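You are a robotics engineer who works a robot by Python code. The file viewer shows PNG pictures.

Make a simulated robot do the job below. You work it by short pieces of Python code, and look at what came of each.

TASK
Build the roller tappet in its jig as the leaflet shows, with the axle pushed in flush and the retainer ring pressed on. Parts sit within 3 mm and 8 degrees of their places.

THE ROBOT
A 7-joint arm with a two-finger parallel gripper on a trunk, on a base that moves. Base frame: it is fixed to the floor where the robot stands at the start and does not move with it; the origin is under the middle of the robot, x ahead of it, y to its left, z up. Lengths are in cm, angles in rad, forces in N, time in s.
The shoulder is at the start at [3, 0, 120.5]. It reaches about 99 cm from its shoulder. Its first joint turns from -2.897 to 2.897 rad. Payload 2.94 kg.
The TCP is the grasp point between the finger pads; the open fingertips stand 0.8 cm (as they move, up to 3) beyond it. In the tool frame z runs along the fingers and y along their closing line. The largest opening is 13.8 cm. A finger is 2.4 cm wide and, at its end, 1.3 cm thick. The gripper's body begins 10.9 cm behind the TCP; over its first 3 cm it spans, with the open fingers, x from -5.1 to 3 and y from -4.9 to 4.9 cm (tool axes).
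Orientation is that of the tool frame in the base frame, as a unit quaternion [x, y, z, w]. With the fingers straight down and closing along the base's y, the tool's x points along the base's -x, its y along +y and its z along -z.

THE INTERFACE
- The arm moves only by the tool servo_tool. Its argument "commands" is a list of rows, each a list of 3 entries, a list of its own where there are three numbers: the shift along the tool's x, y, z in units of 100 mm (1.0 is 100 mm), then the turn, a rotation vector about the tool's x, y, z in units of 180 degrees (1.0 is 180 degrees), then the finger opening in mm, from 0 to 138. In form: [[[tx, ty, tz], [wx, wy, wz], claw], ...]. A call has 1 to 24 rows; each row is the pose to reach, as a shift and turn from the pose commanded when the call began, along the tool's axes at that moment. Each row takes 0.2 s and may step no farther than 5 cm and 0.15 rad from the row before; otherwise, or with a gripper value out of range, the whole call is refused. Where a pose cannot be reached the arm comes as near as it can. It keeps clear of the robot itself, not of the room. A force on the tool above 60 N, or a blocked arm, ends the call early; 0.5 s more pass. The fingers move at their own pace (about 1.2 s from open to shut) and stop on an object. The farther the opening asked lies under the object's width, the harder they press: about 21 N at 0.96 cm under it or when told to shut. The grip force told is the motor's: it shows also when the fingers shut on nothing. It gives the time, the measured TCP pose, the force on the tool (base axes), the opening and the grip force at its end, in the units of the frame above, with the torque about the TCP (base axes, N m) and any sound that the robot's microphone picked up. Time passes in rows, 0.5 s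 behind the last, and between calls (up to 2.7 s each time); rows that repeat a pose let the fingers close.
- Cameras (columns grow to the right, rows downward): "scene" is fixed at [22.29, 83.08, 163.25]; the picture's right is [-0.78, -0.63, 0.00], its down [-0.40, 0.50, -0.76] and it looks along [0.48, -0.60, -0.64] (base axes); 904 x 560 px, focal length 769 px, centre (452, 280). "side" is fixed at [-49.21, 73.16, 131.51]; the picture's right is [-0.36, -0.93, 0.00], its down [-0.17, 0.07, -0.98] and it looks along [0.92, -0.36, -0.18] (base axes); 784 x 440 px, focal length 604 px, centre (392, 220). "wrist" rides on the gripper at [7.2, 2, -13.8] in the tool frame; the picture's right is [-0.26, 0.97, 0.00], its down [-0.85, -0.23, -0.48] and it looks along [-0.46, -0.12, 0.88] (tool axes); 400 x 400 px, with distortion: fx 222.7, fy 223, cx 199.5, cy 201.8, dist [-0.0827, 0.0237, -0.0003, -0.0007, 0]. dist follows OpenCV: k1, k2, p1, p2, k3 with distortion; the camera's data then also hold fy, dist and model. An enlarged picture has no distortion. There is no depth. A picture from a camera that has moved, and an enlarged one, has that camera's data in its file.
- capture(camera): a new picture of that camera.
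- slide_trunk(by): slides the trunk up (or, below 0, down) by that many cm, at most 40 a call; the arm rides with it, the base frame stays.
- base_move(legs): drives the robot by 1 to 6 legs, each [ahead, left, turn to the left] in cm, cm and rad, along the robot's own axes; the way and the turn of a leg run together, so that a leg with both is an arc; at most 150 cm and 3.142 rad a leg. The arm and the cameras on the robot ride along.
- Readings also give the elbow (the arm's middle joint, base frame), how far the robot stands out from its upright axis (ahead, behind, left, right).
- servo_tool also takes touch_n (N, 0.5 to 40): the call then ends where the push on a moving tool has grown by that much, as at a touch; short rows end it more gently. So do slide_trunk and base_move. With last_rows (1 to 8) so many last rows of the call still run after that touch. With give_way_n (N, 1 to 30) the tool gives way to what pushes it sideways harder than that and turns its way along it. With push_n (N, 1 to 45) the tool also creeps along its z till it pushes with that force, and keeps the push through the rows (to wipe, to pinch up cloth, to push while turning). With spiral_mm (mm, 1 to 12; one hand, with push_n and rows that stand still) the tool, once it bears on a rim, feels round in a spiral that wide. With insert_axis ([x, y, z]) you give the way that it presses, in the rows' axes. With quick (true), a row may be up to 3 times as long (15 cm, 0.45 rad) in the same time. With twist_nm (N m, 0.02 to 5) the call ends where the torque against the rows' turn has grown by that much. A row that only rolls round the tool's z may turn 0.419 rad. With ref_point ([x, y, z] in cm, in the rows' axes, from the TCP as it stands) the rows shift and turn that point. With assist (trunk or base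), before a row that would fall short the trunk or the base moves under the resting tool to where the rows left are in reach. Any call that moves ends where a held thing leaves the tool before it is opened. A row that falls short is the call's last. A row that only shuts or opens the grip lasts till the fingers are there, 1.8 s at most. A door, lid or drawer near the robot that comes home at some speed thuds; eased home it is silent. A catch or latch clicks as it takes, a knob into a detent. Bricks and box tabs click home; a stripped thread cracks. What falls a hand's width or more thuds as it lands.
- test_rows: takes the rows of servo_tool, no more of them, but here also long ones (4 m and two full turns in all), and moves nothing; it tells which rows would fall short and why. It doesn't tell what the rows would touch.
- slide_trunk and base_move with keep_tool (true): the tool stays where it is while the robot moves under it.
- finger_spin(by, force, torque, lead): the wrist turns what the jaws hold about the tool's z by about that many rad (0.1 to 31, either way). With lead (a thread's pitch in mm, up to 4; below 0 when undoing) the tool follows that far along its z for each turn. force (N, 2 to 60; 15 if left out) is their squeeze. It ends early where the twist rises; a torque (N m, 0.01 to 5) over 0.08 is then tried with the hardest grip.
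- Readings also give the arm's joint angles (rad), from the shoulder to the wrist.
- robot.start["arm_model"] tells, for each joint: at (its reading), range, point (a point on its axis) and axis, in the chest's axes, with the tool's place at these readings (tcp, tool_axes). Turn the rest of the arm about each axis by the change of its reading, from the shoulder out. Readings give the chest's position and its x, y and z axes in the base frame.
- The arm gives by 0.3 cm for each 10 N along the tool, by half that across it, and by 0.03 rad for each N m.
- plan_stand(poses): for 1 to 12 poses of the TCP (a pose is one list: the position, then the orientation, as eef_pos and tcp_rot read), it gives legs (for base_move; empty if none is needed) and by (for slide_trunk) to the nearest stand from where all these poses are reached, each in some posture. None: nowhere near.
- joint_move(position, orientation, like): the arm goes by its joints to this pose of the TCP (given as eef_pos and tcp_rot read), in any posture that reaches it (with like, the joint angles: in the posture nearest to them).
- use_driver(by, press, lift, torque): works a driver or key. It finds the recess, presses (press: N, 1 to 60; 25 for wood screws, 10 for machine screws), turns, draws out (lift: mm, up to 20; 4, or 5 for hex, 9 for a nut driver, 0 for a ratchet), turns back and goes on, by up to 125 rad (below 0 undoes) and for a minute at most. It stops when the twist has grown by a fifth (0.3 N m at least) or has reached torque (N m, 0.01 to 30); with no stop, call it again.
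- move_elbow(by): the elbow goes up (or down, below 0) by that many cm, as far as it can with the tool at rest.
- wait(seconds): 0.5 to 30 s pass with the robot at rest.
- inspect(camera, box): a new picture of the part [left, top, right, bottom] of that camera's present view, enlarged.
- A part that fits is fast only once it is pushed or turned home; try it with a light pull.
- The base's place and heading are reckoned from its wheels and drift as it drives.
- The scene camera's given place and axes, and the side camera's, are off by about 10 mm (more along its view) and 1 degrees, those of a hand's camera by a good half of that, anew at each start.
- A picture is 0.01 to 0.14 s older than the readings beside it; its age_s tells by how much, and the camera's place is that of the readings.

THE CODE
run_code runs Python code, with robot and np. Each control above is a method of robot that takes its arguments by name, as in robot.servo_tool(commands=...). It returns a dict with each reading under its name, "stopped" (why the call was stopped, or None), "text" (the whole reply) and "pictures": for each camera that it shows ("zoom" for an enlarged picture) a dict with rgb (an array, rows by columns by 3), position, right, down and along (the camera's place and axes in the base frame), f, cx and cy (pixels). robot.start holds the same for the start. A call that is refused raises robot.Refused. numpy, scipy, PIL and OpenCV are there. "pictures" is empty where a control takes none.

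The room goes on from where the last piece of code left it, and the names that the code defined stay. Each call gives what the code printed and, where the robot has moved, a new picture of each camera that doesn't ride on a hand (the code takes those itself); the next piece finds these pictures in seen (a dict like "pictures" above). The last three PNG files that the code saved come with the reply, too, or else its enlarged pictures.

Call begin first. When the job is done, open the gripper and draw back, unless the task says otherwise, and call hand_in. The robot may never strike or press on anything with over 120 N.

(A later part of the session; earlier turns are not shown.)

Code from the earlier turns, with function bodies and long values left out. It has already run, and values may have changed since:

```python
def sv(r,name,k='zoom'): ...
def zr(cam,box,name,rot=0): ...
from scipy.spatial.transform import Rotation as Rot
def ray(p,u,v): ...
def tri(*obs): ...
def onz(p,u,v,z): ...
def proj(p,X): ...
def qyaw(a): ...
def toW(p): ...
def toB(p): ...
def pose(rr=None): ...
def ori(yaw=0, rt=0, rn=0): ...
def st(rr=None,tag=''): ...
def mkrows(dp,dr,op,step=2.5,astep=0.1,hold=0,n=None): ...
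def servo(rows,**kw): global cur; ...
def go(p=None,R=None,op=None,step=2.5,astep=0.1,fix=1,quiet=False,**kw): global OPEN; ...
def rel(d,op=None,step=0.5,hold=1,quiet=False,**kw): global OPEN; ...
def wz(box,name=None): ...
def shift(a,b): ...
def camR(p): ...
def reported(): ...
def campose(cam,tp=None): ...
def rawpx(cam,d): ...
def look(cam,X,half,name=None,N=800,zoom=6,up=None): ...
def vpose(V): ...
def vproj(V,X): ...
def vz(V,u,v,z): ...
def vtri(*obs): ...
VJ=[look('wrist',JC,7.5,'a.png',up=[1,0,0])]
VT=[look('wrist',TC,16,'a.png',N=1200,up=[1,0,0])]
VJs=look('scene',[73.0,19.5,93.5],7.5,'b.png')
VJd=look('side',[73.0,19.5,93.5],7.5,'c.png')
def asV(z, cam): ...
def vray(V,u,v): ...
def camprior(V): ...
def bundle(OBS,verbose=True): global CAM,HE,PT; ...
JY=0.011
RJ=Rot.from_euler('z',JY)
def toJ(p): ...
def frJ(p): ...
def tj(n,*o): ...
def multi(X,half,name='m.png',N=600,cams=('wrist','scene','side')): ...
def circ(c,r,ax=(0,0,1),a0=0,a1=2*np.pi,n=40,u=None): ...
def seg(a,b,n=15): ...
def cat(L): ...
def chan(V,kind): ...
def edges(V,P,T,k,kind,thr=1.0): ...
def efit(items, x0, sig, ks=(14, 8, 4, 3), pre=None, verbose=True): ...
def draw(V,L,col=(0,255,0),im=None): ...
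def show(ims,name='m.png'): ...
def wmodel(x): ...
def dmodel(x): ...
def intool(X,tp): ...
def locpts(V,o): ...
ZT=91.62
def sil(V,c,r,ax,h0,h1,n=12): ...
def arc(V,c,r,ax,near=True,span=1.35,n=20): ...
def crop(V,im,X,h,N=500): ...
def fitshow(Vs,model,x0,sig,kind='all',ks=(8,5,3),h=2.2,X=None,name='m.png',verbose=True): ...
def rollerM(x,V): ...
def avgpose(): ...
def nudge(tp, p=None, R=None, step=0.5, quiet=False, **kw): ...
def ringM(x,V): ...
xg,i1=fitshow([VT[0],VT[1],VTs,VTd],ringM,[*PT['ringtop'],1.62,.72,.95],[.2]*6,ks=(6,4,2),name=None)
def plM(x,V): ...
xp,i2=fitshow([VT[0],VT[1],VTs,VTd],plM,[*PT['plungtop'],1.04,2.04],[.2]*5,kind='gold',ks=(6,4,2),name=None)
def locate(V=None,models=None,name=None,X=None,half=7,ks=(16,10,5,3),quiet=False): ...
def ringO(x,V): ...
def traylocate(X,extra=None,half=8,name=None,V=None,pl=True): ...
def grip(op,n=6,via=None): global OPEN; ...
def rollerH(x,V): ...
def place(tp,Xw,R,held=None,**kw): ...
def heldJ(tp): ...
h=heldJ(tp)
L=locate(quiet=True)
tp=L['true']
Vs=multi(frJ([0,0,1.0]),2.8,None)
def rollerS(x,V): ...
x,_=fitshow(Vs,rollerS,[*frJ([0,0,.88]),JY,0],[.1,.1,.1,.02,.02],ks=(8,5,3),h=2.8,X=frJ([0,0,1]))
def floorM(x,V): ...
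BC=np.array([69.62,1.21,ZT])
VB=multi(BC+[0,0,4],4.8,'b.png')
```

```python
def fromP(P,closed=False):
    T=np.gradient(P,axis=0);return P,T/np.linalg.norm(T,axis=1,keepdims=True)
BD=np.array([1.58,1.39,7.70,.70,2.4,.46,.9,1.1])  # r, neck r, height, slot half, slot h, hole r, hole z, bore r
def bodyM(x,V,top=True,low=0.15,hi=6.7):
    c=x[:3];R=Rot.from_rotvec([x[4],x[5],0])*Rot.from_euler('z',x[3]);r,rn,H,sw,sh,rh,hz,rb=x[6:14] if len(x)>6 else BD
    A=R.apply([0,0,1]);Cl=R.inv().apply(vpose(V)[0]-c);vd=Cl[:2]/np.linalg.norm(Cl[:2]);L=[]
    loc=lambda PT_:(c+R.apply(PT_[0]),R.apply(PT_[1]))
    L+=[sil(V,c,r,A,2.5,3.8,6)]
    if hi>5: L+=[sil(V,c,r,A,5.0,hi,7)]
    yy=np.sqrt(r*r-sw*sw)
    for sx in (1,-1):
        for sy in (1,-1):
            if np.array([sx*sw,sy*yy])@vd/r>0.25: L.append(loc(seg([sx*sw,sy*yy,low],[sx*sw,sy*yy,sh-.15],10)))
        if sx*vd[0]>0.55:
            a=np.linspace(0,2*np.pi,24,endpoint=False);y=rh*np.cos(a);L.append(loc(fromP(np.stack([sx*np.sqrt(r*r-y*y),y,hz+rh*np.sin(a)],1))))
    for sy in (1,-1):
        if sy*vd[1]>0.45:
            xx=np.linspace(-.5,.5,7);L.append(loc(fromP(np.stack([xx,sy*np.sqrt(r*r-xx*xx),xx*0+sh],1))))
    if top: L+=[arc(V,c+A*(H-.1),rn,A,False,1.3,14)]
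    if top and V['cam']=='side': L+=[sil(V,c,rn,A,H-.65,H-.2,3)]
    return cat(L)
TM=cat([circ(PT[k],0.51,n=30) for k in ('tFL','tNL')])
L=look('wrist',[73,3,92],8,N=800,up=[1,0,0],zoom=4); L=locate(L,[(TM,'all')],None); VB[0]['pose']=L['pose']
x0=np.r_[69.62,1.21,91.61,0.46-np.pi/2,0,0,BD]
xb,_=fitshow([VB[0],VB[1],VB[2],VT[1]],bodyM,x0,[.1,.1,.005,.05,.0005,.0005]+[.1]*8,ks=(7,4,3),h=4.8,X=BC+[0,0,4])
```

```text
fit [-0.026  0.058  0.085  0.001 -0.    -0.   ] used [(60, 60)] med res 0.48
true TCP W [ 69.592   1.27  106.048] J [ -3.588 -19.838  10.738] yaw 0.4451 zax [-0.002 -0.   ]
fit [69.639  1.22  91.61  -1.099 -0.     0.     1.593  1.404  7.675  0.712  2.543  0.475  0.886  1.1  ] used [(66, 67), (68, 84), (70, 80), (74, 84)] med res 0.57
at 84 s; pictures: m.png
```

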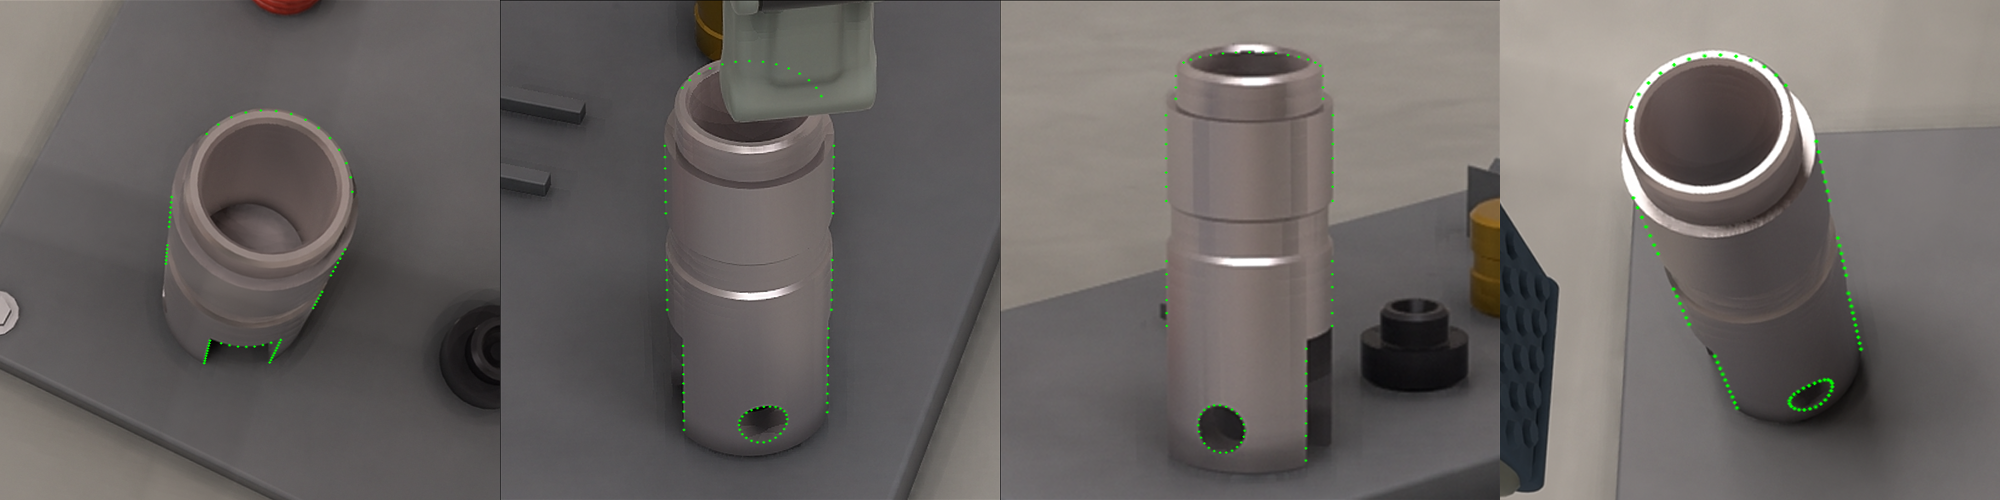

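```python
BD=xb[6:].copy(); BD[2]=7.75
Rb=ori(xb[3]+np.pi/2)
OPEN=50
nudge(L['true'],[xb[0],xb[1],102.6],Rb,step=1.0)
def bodylocate():
    V=look('wrist',[72,3,92],8,N=800,up=[1,0,0],zoom=4); return locate(V,[(TM,'all'),(bodyM(xb[:6],V,top=False,hi=4),'all')],None)
Vs=multi(BC+[0,0,5],5,None,cams=('scene','side'))
x,_=fitshow(Vs,bodyM,xb[:6],[.1,.1,.005,.05,.0005,.0005],ks=(7,4,3),h=4.8,X=BC+[0,0,4],name='a.png')
if np.abs(x[:2]-xb[:2]).max()<0.1:
    L=bodylocate()
    nudge(L['true'],[xb[0],xb[1],91.61+7.45],Rb,step=0.7)
    L=bodylocate()
    Vs=multi(BC+[0,0,5],5,'b.png')
```

```text
t=84.8 p [ 69.567   1.248 102.54 ] yaw 0.466 zax [-0.006 -0.   ] F [ 0.5 -0.1  1.4] M [ 0.03 -0.01  0.01] w 5.03 g 0.0 stop None []
fit [69.651  1.203 91.608 -1.095 -0.     0.   ] used [(71, 84), (64, 80)] med res 0.37
fit [ 0.018  0.017  0.01   0.    -0.001  0.001] used [(60, 60), (37, 39)] med res 0.52
true TCP W [ 69.612   1.246 102.59 ] J [ -3.569 -19.862   7.28 ] yaw 0.4660 zax [-0.004 -0.001]
 t=86.5 p [69.531  1.324 99.09 ] yaw 0.477 zax [-0.002 -0.002] F [ 0.2 -0.2  0. ] M [0.02 0.02 0.  ] w 5.03 g 0.1 stop None []
fit [-0.03   0.025  0.01   0.     0.    -0.001] used [(60, 60), (35, 39)] med res 0.54
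true TCP W [69.595  1.288 99.134] J [ -3.585 -19.82    3.824] yaw 0.4756 zax [-0.002 -0.002]
at 87 s; pictures: scene, side, a.png, b.png
```

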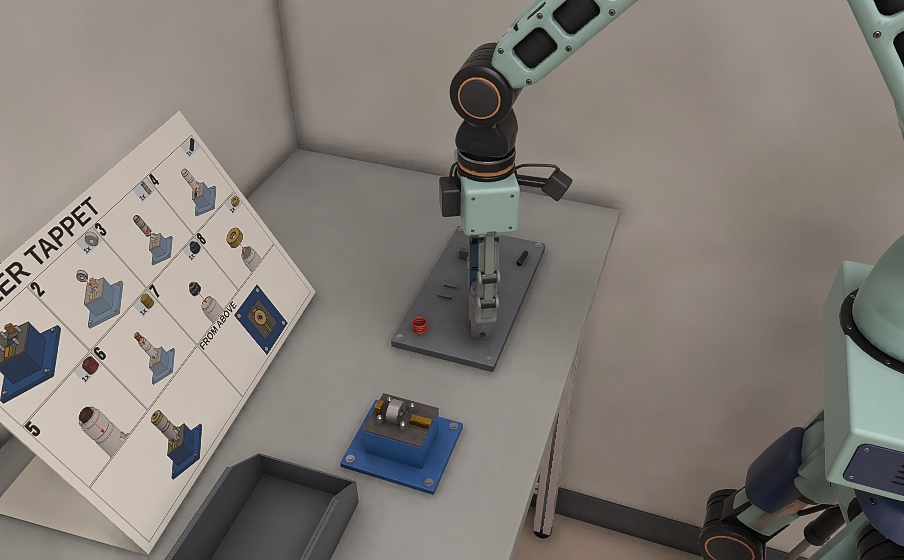

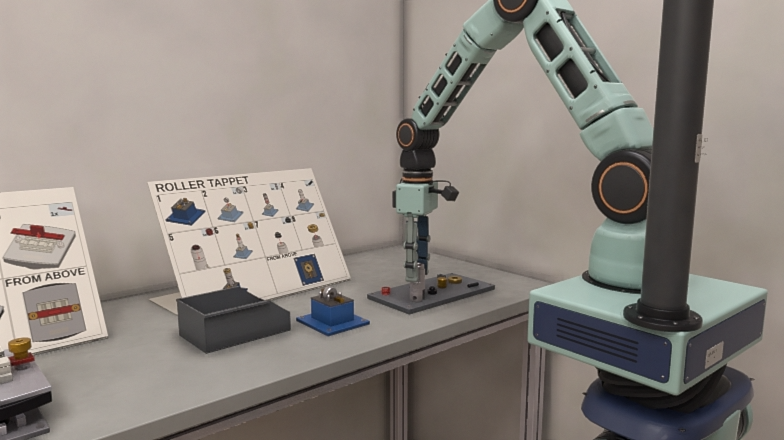

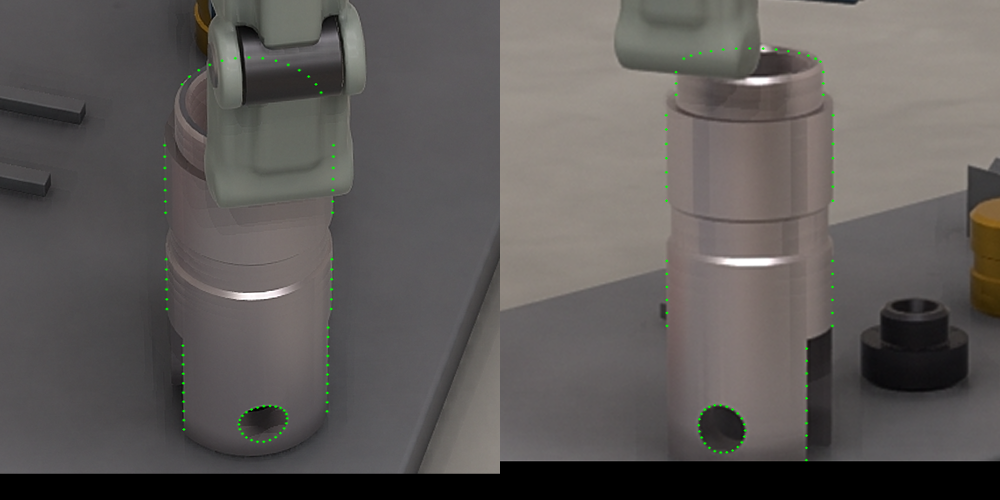

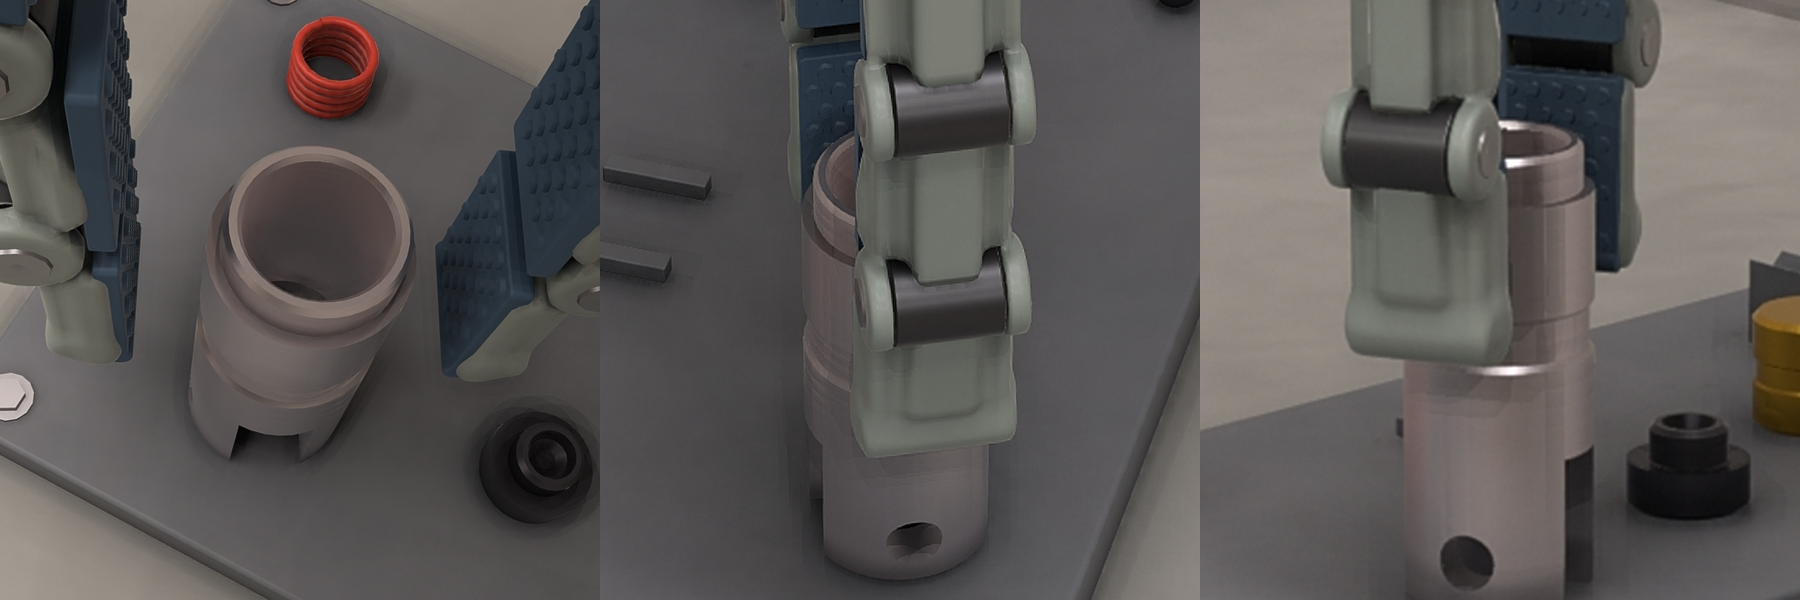

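```python
nudge(L['true'],[69.645,1.21,99.1],None)
grip(35,3); grip(20,5)
rel([0,0,1.5],step=0.3)
cur=robot.wait(seconds=0.6);st()
Vs=multi(BC+[0,0,5],5,'b.png')
```

```text
t=87.1 p [69.645  1.136 99.08 ] yaw 0.477 zax [0. 0.] F [ 0.1 -0.   1.3] M [-0.03  0.02  0.01] w 5.03 g 0.1 stop None []
grip t=89.1 p [69.61   1.127 99.09 ] yaw 0.475 zax [0.006 0.   ] F [ 0.2 -0.1  0.9] M [-0.04  0.    0.01] w 3.54 g 0.0 stop None []
grip t=90.9 p [69.613  1.136 99.09 ] yaw 0.475 zax [0.006 0.   ] F [ 0.1  0.2 -1.6] M [ 0.01 -0.03  0.01] w 3.19 g 20.8 stop None []
 t=92.4 p [ 69.801   1.007 100.47 ] yaw 0.475 zax [0.008 0.003] F [ 1.4 -0.3 -2.4] M [ 0.02  0.03 -0.02] w 3.19 g 20.7 stop None []
 t=93.0 p [ 69.801   1.007 100.46 ] yaw 0.475 zax [0.008 0.003] F [-0.2 -0.3 -2.4] M [-0.03 -0.01  0.  ] w 3.19 g 20.9 stop None []
at 93 s; pictures: scene, side, b.png
```

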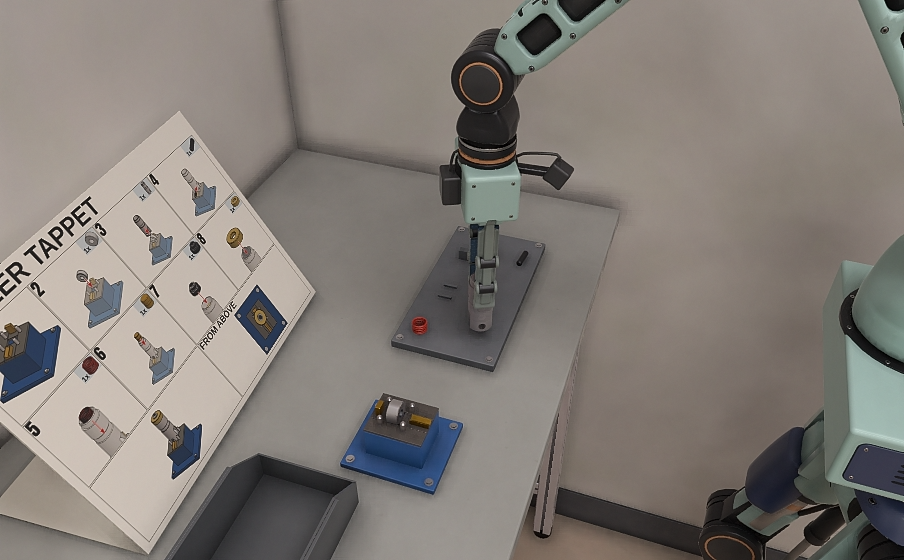

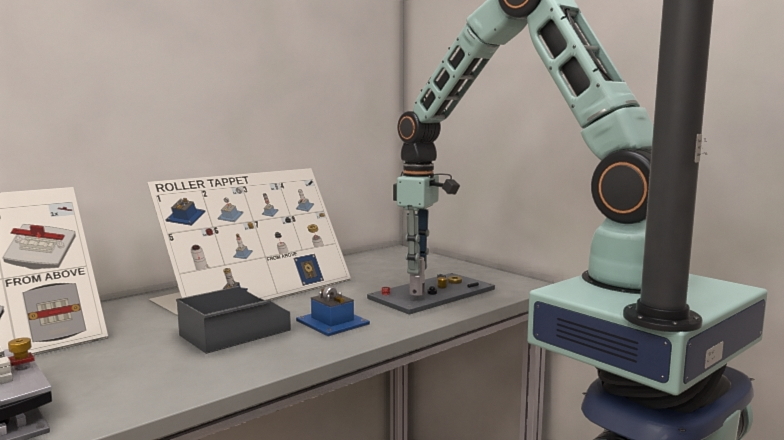

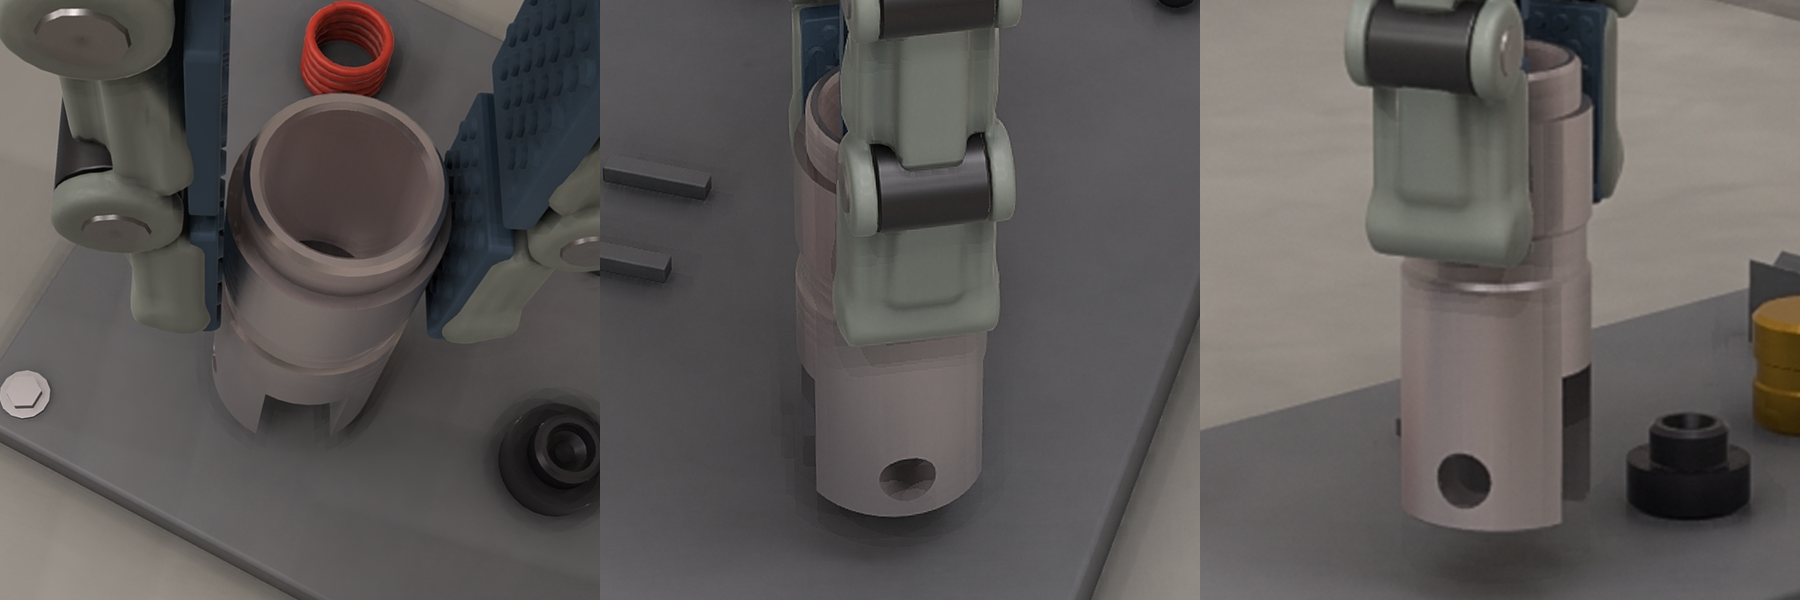

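```python
go([69.7,1.1,108.5],step=1.5,fix=0)
go(frJ([0,0,13.2]),ori(np.pi/2+JY),step=1.5,astep=0.07,fix=0)
go(frJ([0,0,10.6]),ori(np.pi/2+JY),step=0.7,fix=0)
L=locate(name='a.png'); tp=L['true']
c0=tp[0]+tp[1].apply([0,0,7.48])
Vs=multi(c0+[0,0,3],5,None); Vs[0]['pose']=L['pose']
bH=lambda x,V: bodyM(x,V,top=V['cam']!='side',hi=4 if V['cam']!='scene' else 6.5)
z=-tp[1].apply([0,0,1])
x,_=fitshow(Vs,bH,[*c0,JY,-z[1],z[0]],[.1,.1,.1,.03,.01,.01],ks=(8,5,3),h=4.8,X=c0+[0,0,3]); print('body J',toJ(x[:3]),'in tool',intool(x[:3],tp))
```

```text
t=94.7 p [ 69.707   1.284 108.58 ] yaw 0.475 zax [0.008 0.003] F [-0.3  0.1 -2.3] M [-0.01  0.01 -0.02] w 3.19 g 20.1 stop None []
 t=98.5 p [ 72.666  21.007 108.11 ] yaw 1.581 zax [ 0.001 -0.004] F [-0.6  0.3 -3.4] M [ 0.02 -0.01 -0.01] w 3.19 g 20.1 stop None []
 t=99.7 p [ 73.095  21.176 106.13 ] yaw 1.581 zax [-0.001 -0.006] F [-0.4 -0.1 -2.2] M [-0.02 -0.02 -0.05] w 3.19 g 19.8 stop None []
fit [-0.005  0.055  0.012  0.001 -0.     0.001] used [(105, 120)] med res 0.46
true TCP W [ 73.154  21.148 106.2  ] J [ 0.192 -0.    10.89 ] yaw 1.5814 zax [-0.    -0.005]
fit [73.116 21.116 98.703  0.014 -0.006 -0.001] used [(51, 53), (46, 67), (52, 53)] med res 0.47
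body J [ 0.154 -0.032  3.393] in tool [-0.004  0.035  7.497]
at 100 s; pictures: scene, side, a.png, m.png
```

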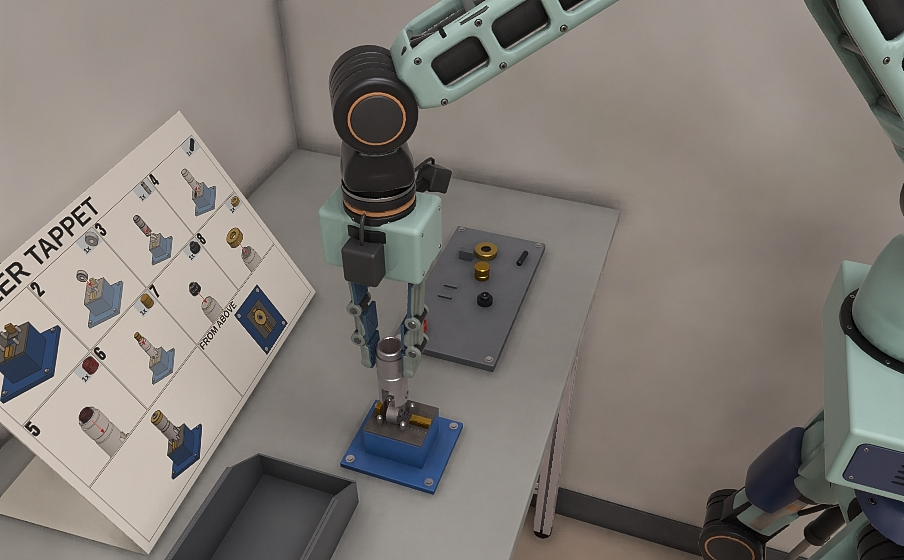

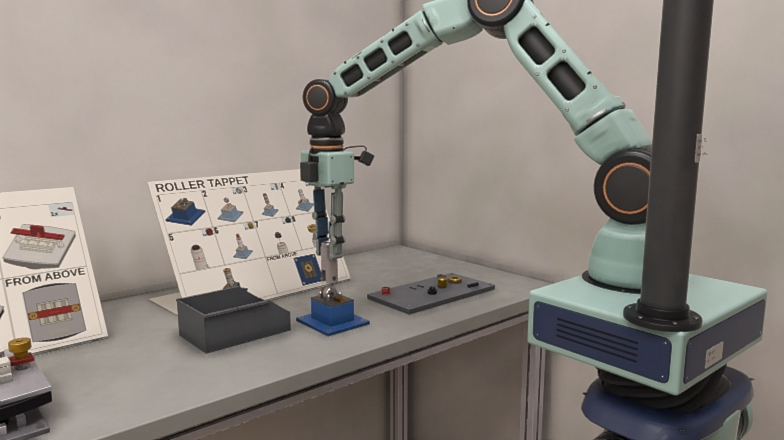

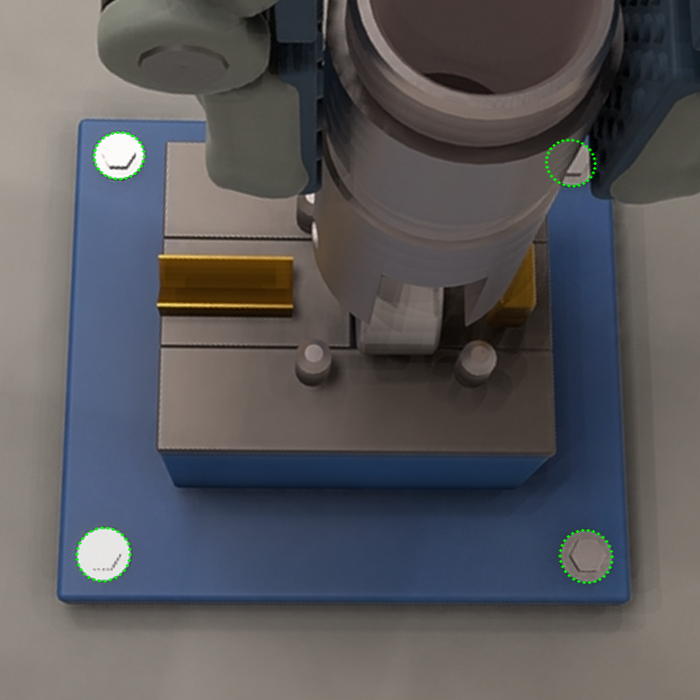

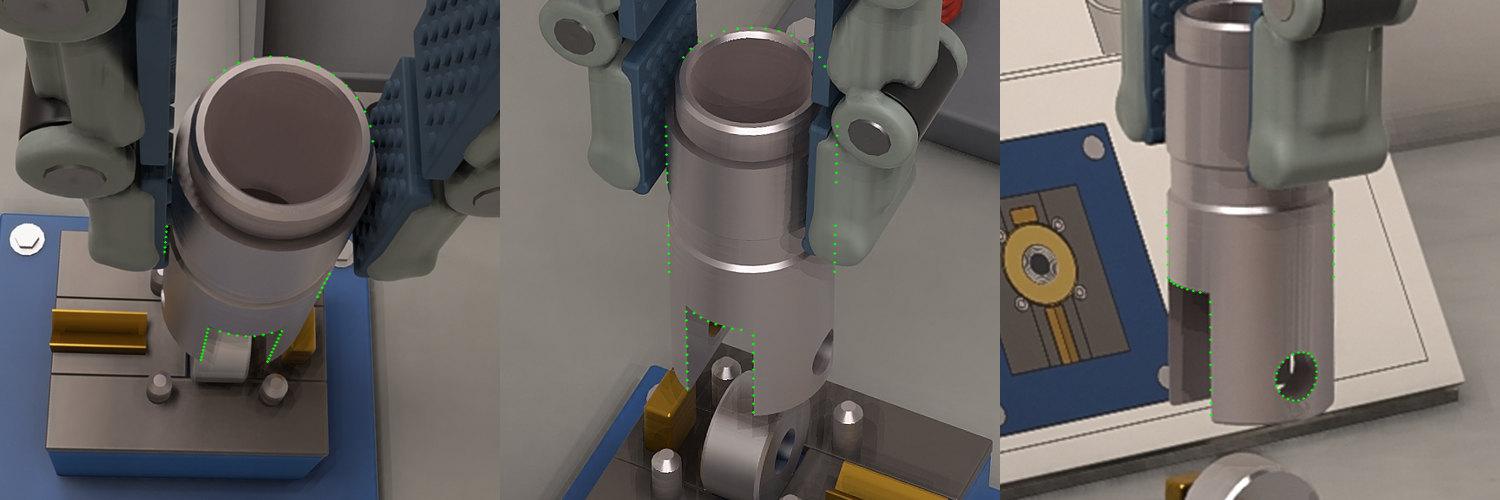

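```python
HELD=intool(x[:3],tp); Rr=ori(np.pi/2+JY-0.003)
def centre(tgt,tol=0.025,n=4,R=None):
    global L,tp
    for i in range(n):
        L=locate(quiet=True); tp=L['true']; h=heldJ(tp); print('   held',h)
        e=np.array(tgt)-h[:2]
        if np.abs(e).max()<tol or i==n-1: break
        if R is not None and (tp[1].inv()*R).magnitude()>0.005: place(tp,frJ([*tgt,h[2]]),R,quiet=True)
        else: rel(RJ.apply([e[0],e[1],0]),quiet=True)
    return h
place(tp,frJ([0.03,0,2.5]),Rr,step=0.3)
h=centre([0.04,0],R=Rr)
rel([0,0,-(h[2]-1.65)],step=0.06,hold=0,touch_n=3)
h=centre([0.02,0])
Vs=multi(frJ([0,0,2.2]),3.2)
```

```text
t=100.9 p [ 72.942  21.282 105.16 ] yaw 1.581 zax [-0.004  0.005] F [ 0.1  0.2 -2.8] M [-0.03  0.02  0.01] w 3.19 g 20.2 stop None []
true TCP W [ 72.968  21.251 105.197] J [0.007 0.105 9.887] yaw 1.5809 zax [-0.004  0.005]
   held [-0.054  0.146  2.39 ]
true TCP W [ 73.103  21.203 105.23 ] J [0.142 0.055 9.92 ] yaw 1.5813 zax [ 0.    -0.004]
   held [0.107 0.033 2.422]
true TCP W [ 73.003  21.119 105.253] J [ 0.041 -0.028  9.943] yaw 1.5812 zax [ 0.001 -0.004]
   held [ 0.01  -0.052  2.445]
true TCP W [ 72.984  21.231 105.266] J [0.023 0.084 9.956] yaw 1.5809 zax [ 0.001 -0.004]
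   held [-0.004  0.058  2.459]
 t=105.6 p [ 72.931  21.191 104.43 ] yaw 1.581 zax [-0.    -0.003] F [ 0.2  0.8 -2.3] M [-0.03 -0.01 -0.01] w 3.19 g 20.3 stop None []
true TCP W [ 73.048  21.17  104.473] J [0.087 0.022 9.163] yaw 1.5808 zax [ 0.    -0.004]
   held [ 0.053 -0.     1.666]
true TCP W [ 73.053  21.166 104.471] J [0.092 0.019 9.161] yaw 1.5810 zax [ 0.    -0.004]
   held [ 0.059 -0.003  1.663]
true TCP W [ 72.959  21.147 104.37 ] J [-0.002  0.001  9.06 ] yaw 1.5811 zax [ 0.001 -0.004]
   held [-0.032 -0.027  1.563]
true TCP W [ 72.995  21.138 104.487] J [ 0.034 -0.009  9.177] yaw 1.5809 zax [-0.    -0.004]
   held [-0.002 -0.033  1.68 ]
at 107 s; pictures: scene, side, m.png
```

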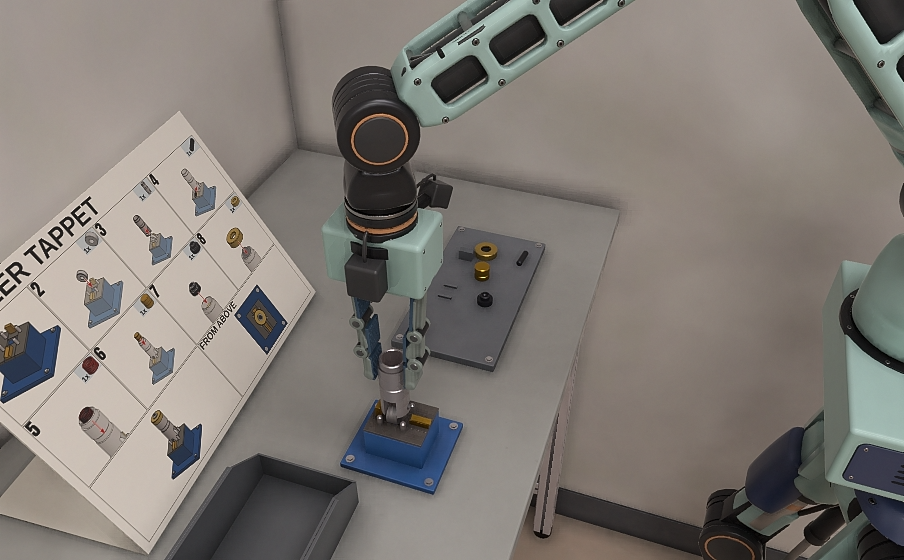

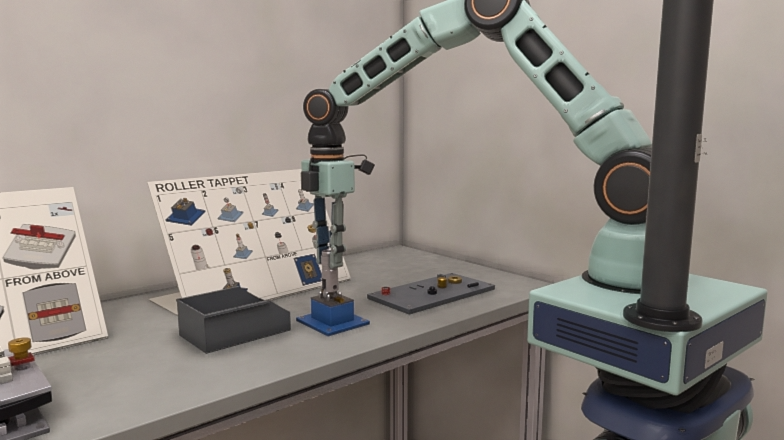

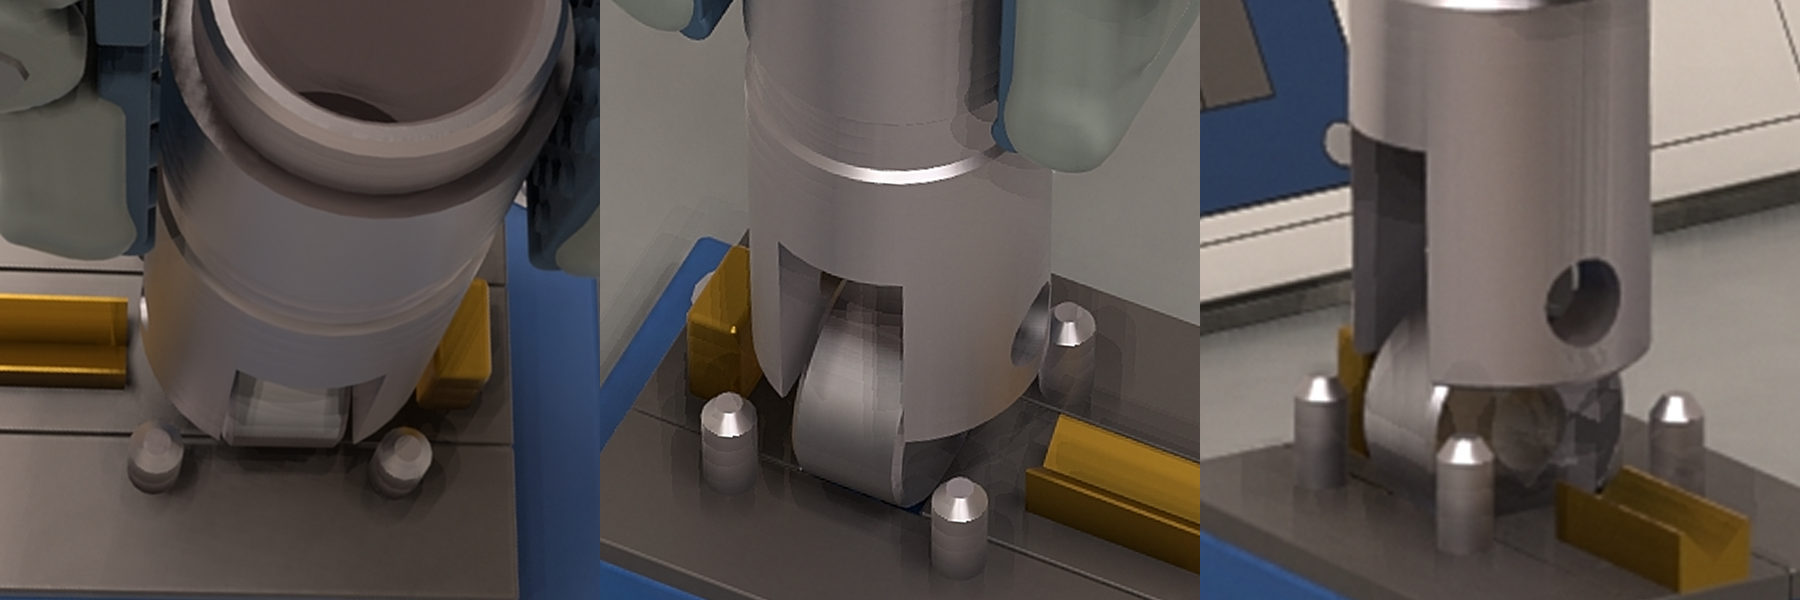

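```python
rel([0,0.02,-1.0],step=0.06,hold=0,touch_n=4)
L=locate(quiet=True); tp=L['true']; h=heldJ(tp); print('held',h)
if not cur['stopped']:
    rel([-h[0]*.5,-h[1]*.5,-(h[2]+0.25)],step=0.06,hold=0,touch_n=5)
    L=locate(quiet=True); tp=L['true']; h=heldJ(tp); print('held',h)
cur=robot.wait(seconds=0.6);st()
Vs=multi(frJ([0,0,1.6]),3.2)
```

```text
t=110.9 p [ 73.024  21.306 103.43 ] yaw 1.581 zax [-0.    -0.003] F [-0.5  0.2 -4. ] M [-0.01  0.08  0.  ] w 3.19 g 20.7 stop None []
true TCP W [ 73.009  21.264 103.405] J [0.049 0.117 8.095] yaw 1.5806 zax [-0.    -0.004]
held [0.01  0.092 0.598]
 t=114.6 p [ 72.993  21.338 102.87 ] yaw 1.581 zax [-0.    -0.003] F [-0.7  0.5 -1.9] M [ 0.03 -0.   -0.03] w 3.19 g 20.4 stop stopped in row 15: the force on the tool changed by as much as was asked; the commanded pose now lies on the row's line, as far along as the tool got []
true TCP W [ 73.038  21.206 102.907] J [0.078 0.059 7.597] yaw 1.5807 zax [-0.    -0.005]
held [0.042 0.029 0.1  ]
 t=115.2 p [ 72.993  21.338 102.87 ] yaw 1.581 zax [-0.    -0.003] F [ 0.7  0.1 -3.5] M [-0.   -0.01 -0.02] w 3.19 g 20.0 stop None []
at 115 s; pictures: scene, side, m.png
```

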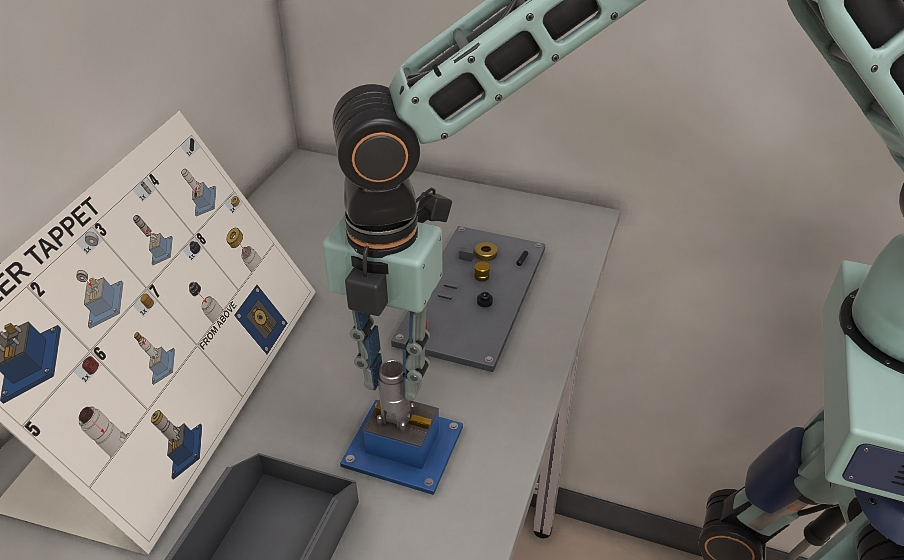

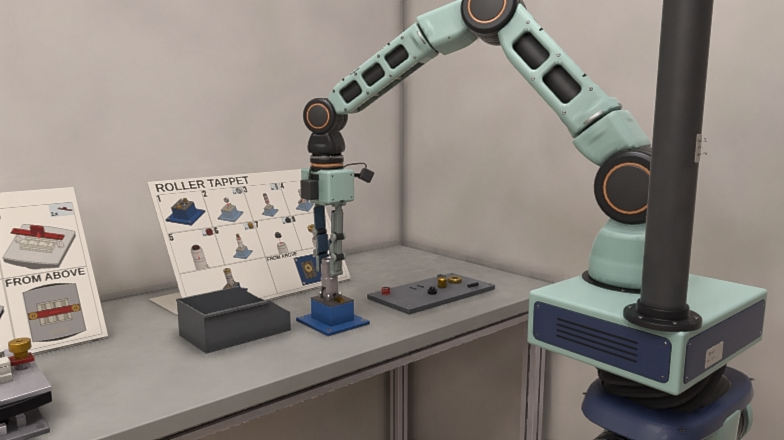

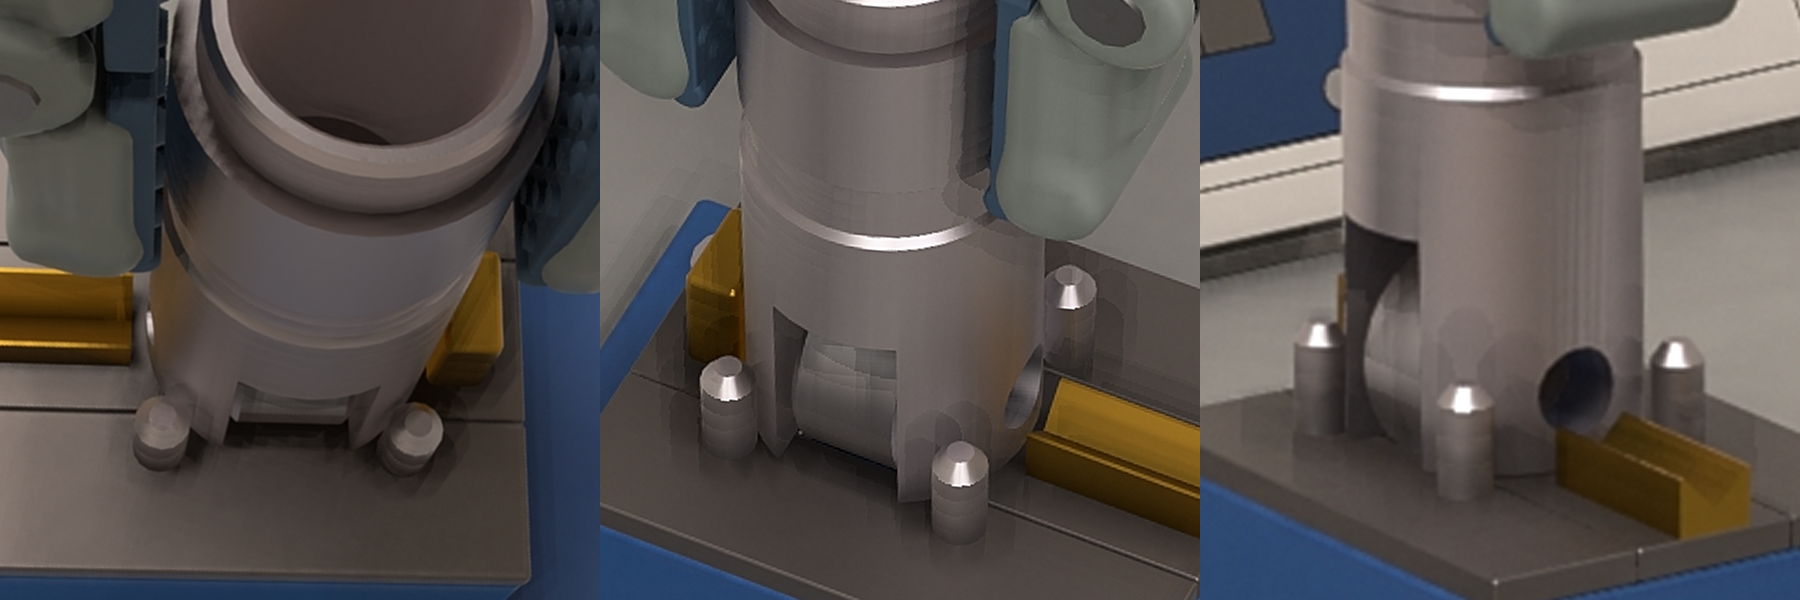

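```python
rel([-0.01,-0.01,-0.13],step=0.05,hold=3)
grip(42,8)
rel([0,0,5],step=0.6)
rel([0,0,1],op=90,step=0.5,hold=3)
L=locate(quiet=True); tp=L['true']
Vs=multi(frJ([0,0,3.8]),5,None); Vs[0]['pose']=L['pose']
x,_=fitshow(Vs,bodyM,[*frJ([0,0,0.02]),JY,0,0],[.1,.1,.1,.03,.005,.005],ks=(8,5,3),h=4.8,X=frJ([0,0,3.8])); print('body J',toJ(x[:3]))
XBJ=x
```

```text
t=116.5 p [ 72.986  21.319 102.86 ] yaw 1.581 zax [ 0.001 -0.002] F [-0.2 -1.3  2.2] M [ 0.03  0.01 -0.04] w 3.19 g 20.6 stop None []
grip t=119.7 p [ 72.993  21.338 102.88 ] yaw 1.581 zax [-0.    -0.003] F [ 0.8 -0.3 -0.2] M [-0.01 -0.01  0.  ] w 4.19 g 0.0 stop None []
 t=122.0 p [ 72.924  21.108 107.66 ] yaw 1.581 zax [-0.    -0.003] F [-0.7 -0.3 -0.7] M [ 0.05  0.02 -0.01] w 4.19 g 0.0 stop None []
 t=123.3 p [ 72.947  21.238 108.77 ] yaw 1.578 zax [-0.002 -0.001] F [-1.7 -0.1 -0.8] M [ 0.03 -0.02  0.02] w 8.95 g 0.1 stop None []
true TCP W [ 73.016  21.176 108.809] J [ 0.055  0.03  13.499] yaw 1.5805 zax [-0.    -0.004]
fit [72.978 21.173 95.375  0.008  0.003  0.003] used [(65, 67), (56, 67), (79, 87)] med res 0.46
body J [0.016 0.027 0.065]
at 123 s; pictures: scene, side, m.png
```

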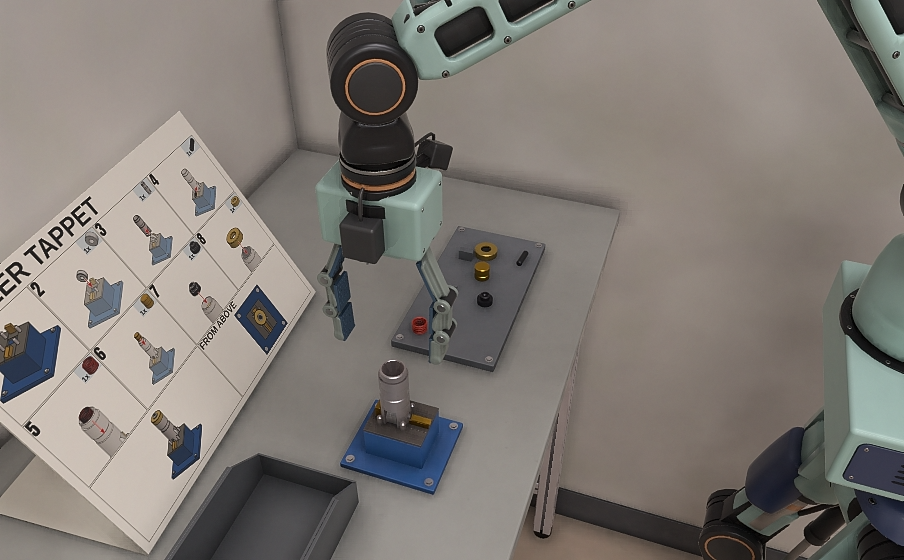

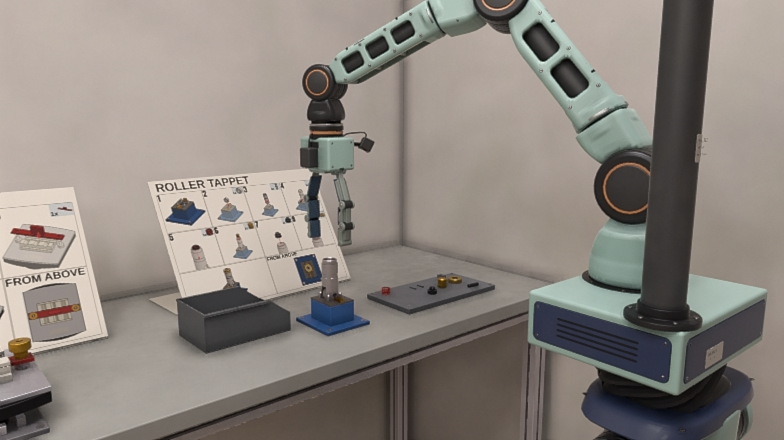

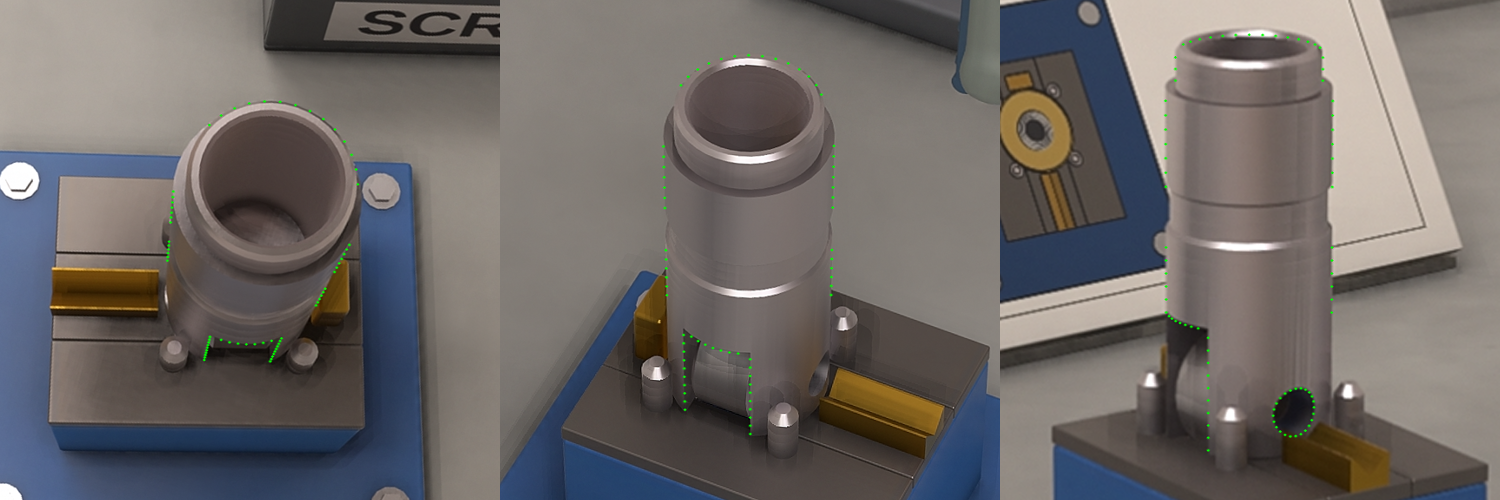

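```python
go([70,5,109],op=60,fix=0)
go([68.65,-15.9,100],ori(np.pi/2),op=40,fix=0); print(toW(cur['elbow']))
AC=np.array([68.64,-15.16,92.02])
TM2=cat([circ(PT[k],0.51,n=30) for k in ('tNR',)])
def axlocate(name=None):
    V=look('wrist',[71,-15,92],7.5,N=800,up=[0,1,0],zoom=4); return locate(V,[(TM2,'all'),(ringO(xg,V),'gold'),(plM(xp,V),'gold')],name)
L=axlocate('a.png'); tp=L['true']
Vs=multi(AC,2.4,None); Vs[0]['pose']=L['pose']
show([V['rgb'] for V in Vs],'b.png')
```

```text
t=125.3 p [ 69.716   4.838 108.89 ] yaw 1.581 zax [ 0.001 -0.002] F [-0.2 -0.2  0.4] M [0.01 0.02 0.03] w 5.98 g 0.0 stop None []
 t=127.8 p [ 68.927 -15.556 100.09 ] yaw 1.574 zax [-0.004  0.002] F [ 1.1  0.1 -0.1] M [-0.01  0.01 -0.01] w 3.95 g 0.1 stop None []
[ 42.265  -9.292 149.39 ]
fit [-0.012  0.014  0.071  0.    -0.     0.002] used [(24, 30), (32, 40), (42, 50)] med res 0.44
true TCP W [ 68.954 -15.589 100.147] J [ -4.411 -36.689   4.837] yaw 1.5747 zax [-0.002  0.001]
at 128 s; pictures: scene, side, a.png, b.png
```

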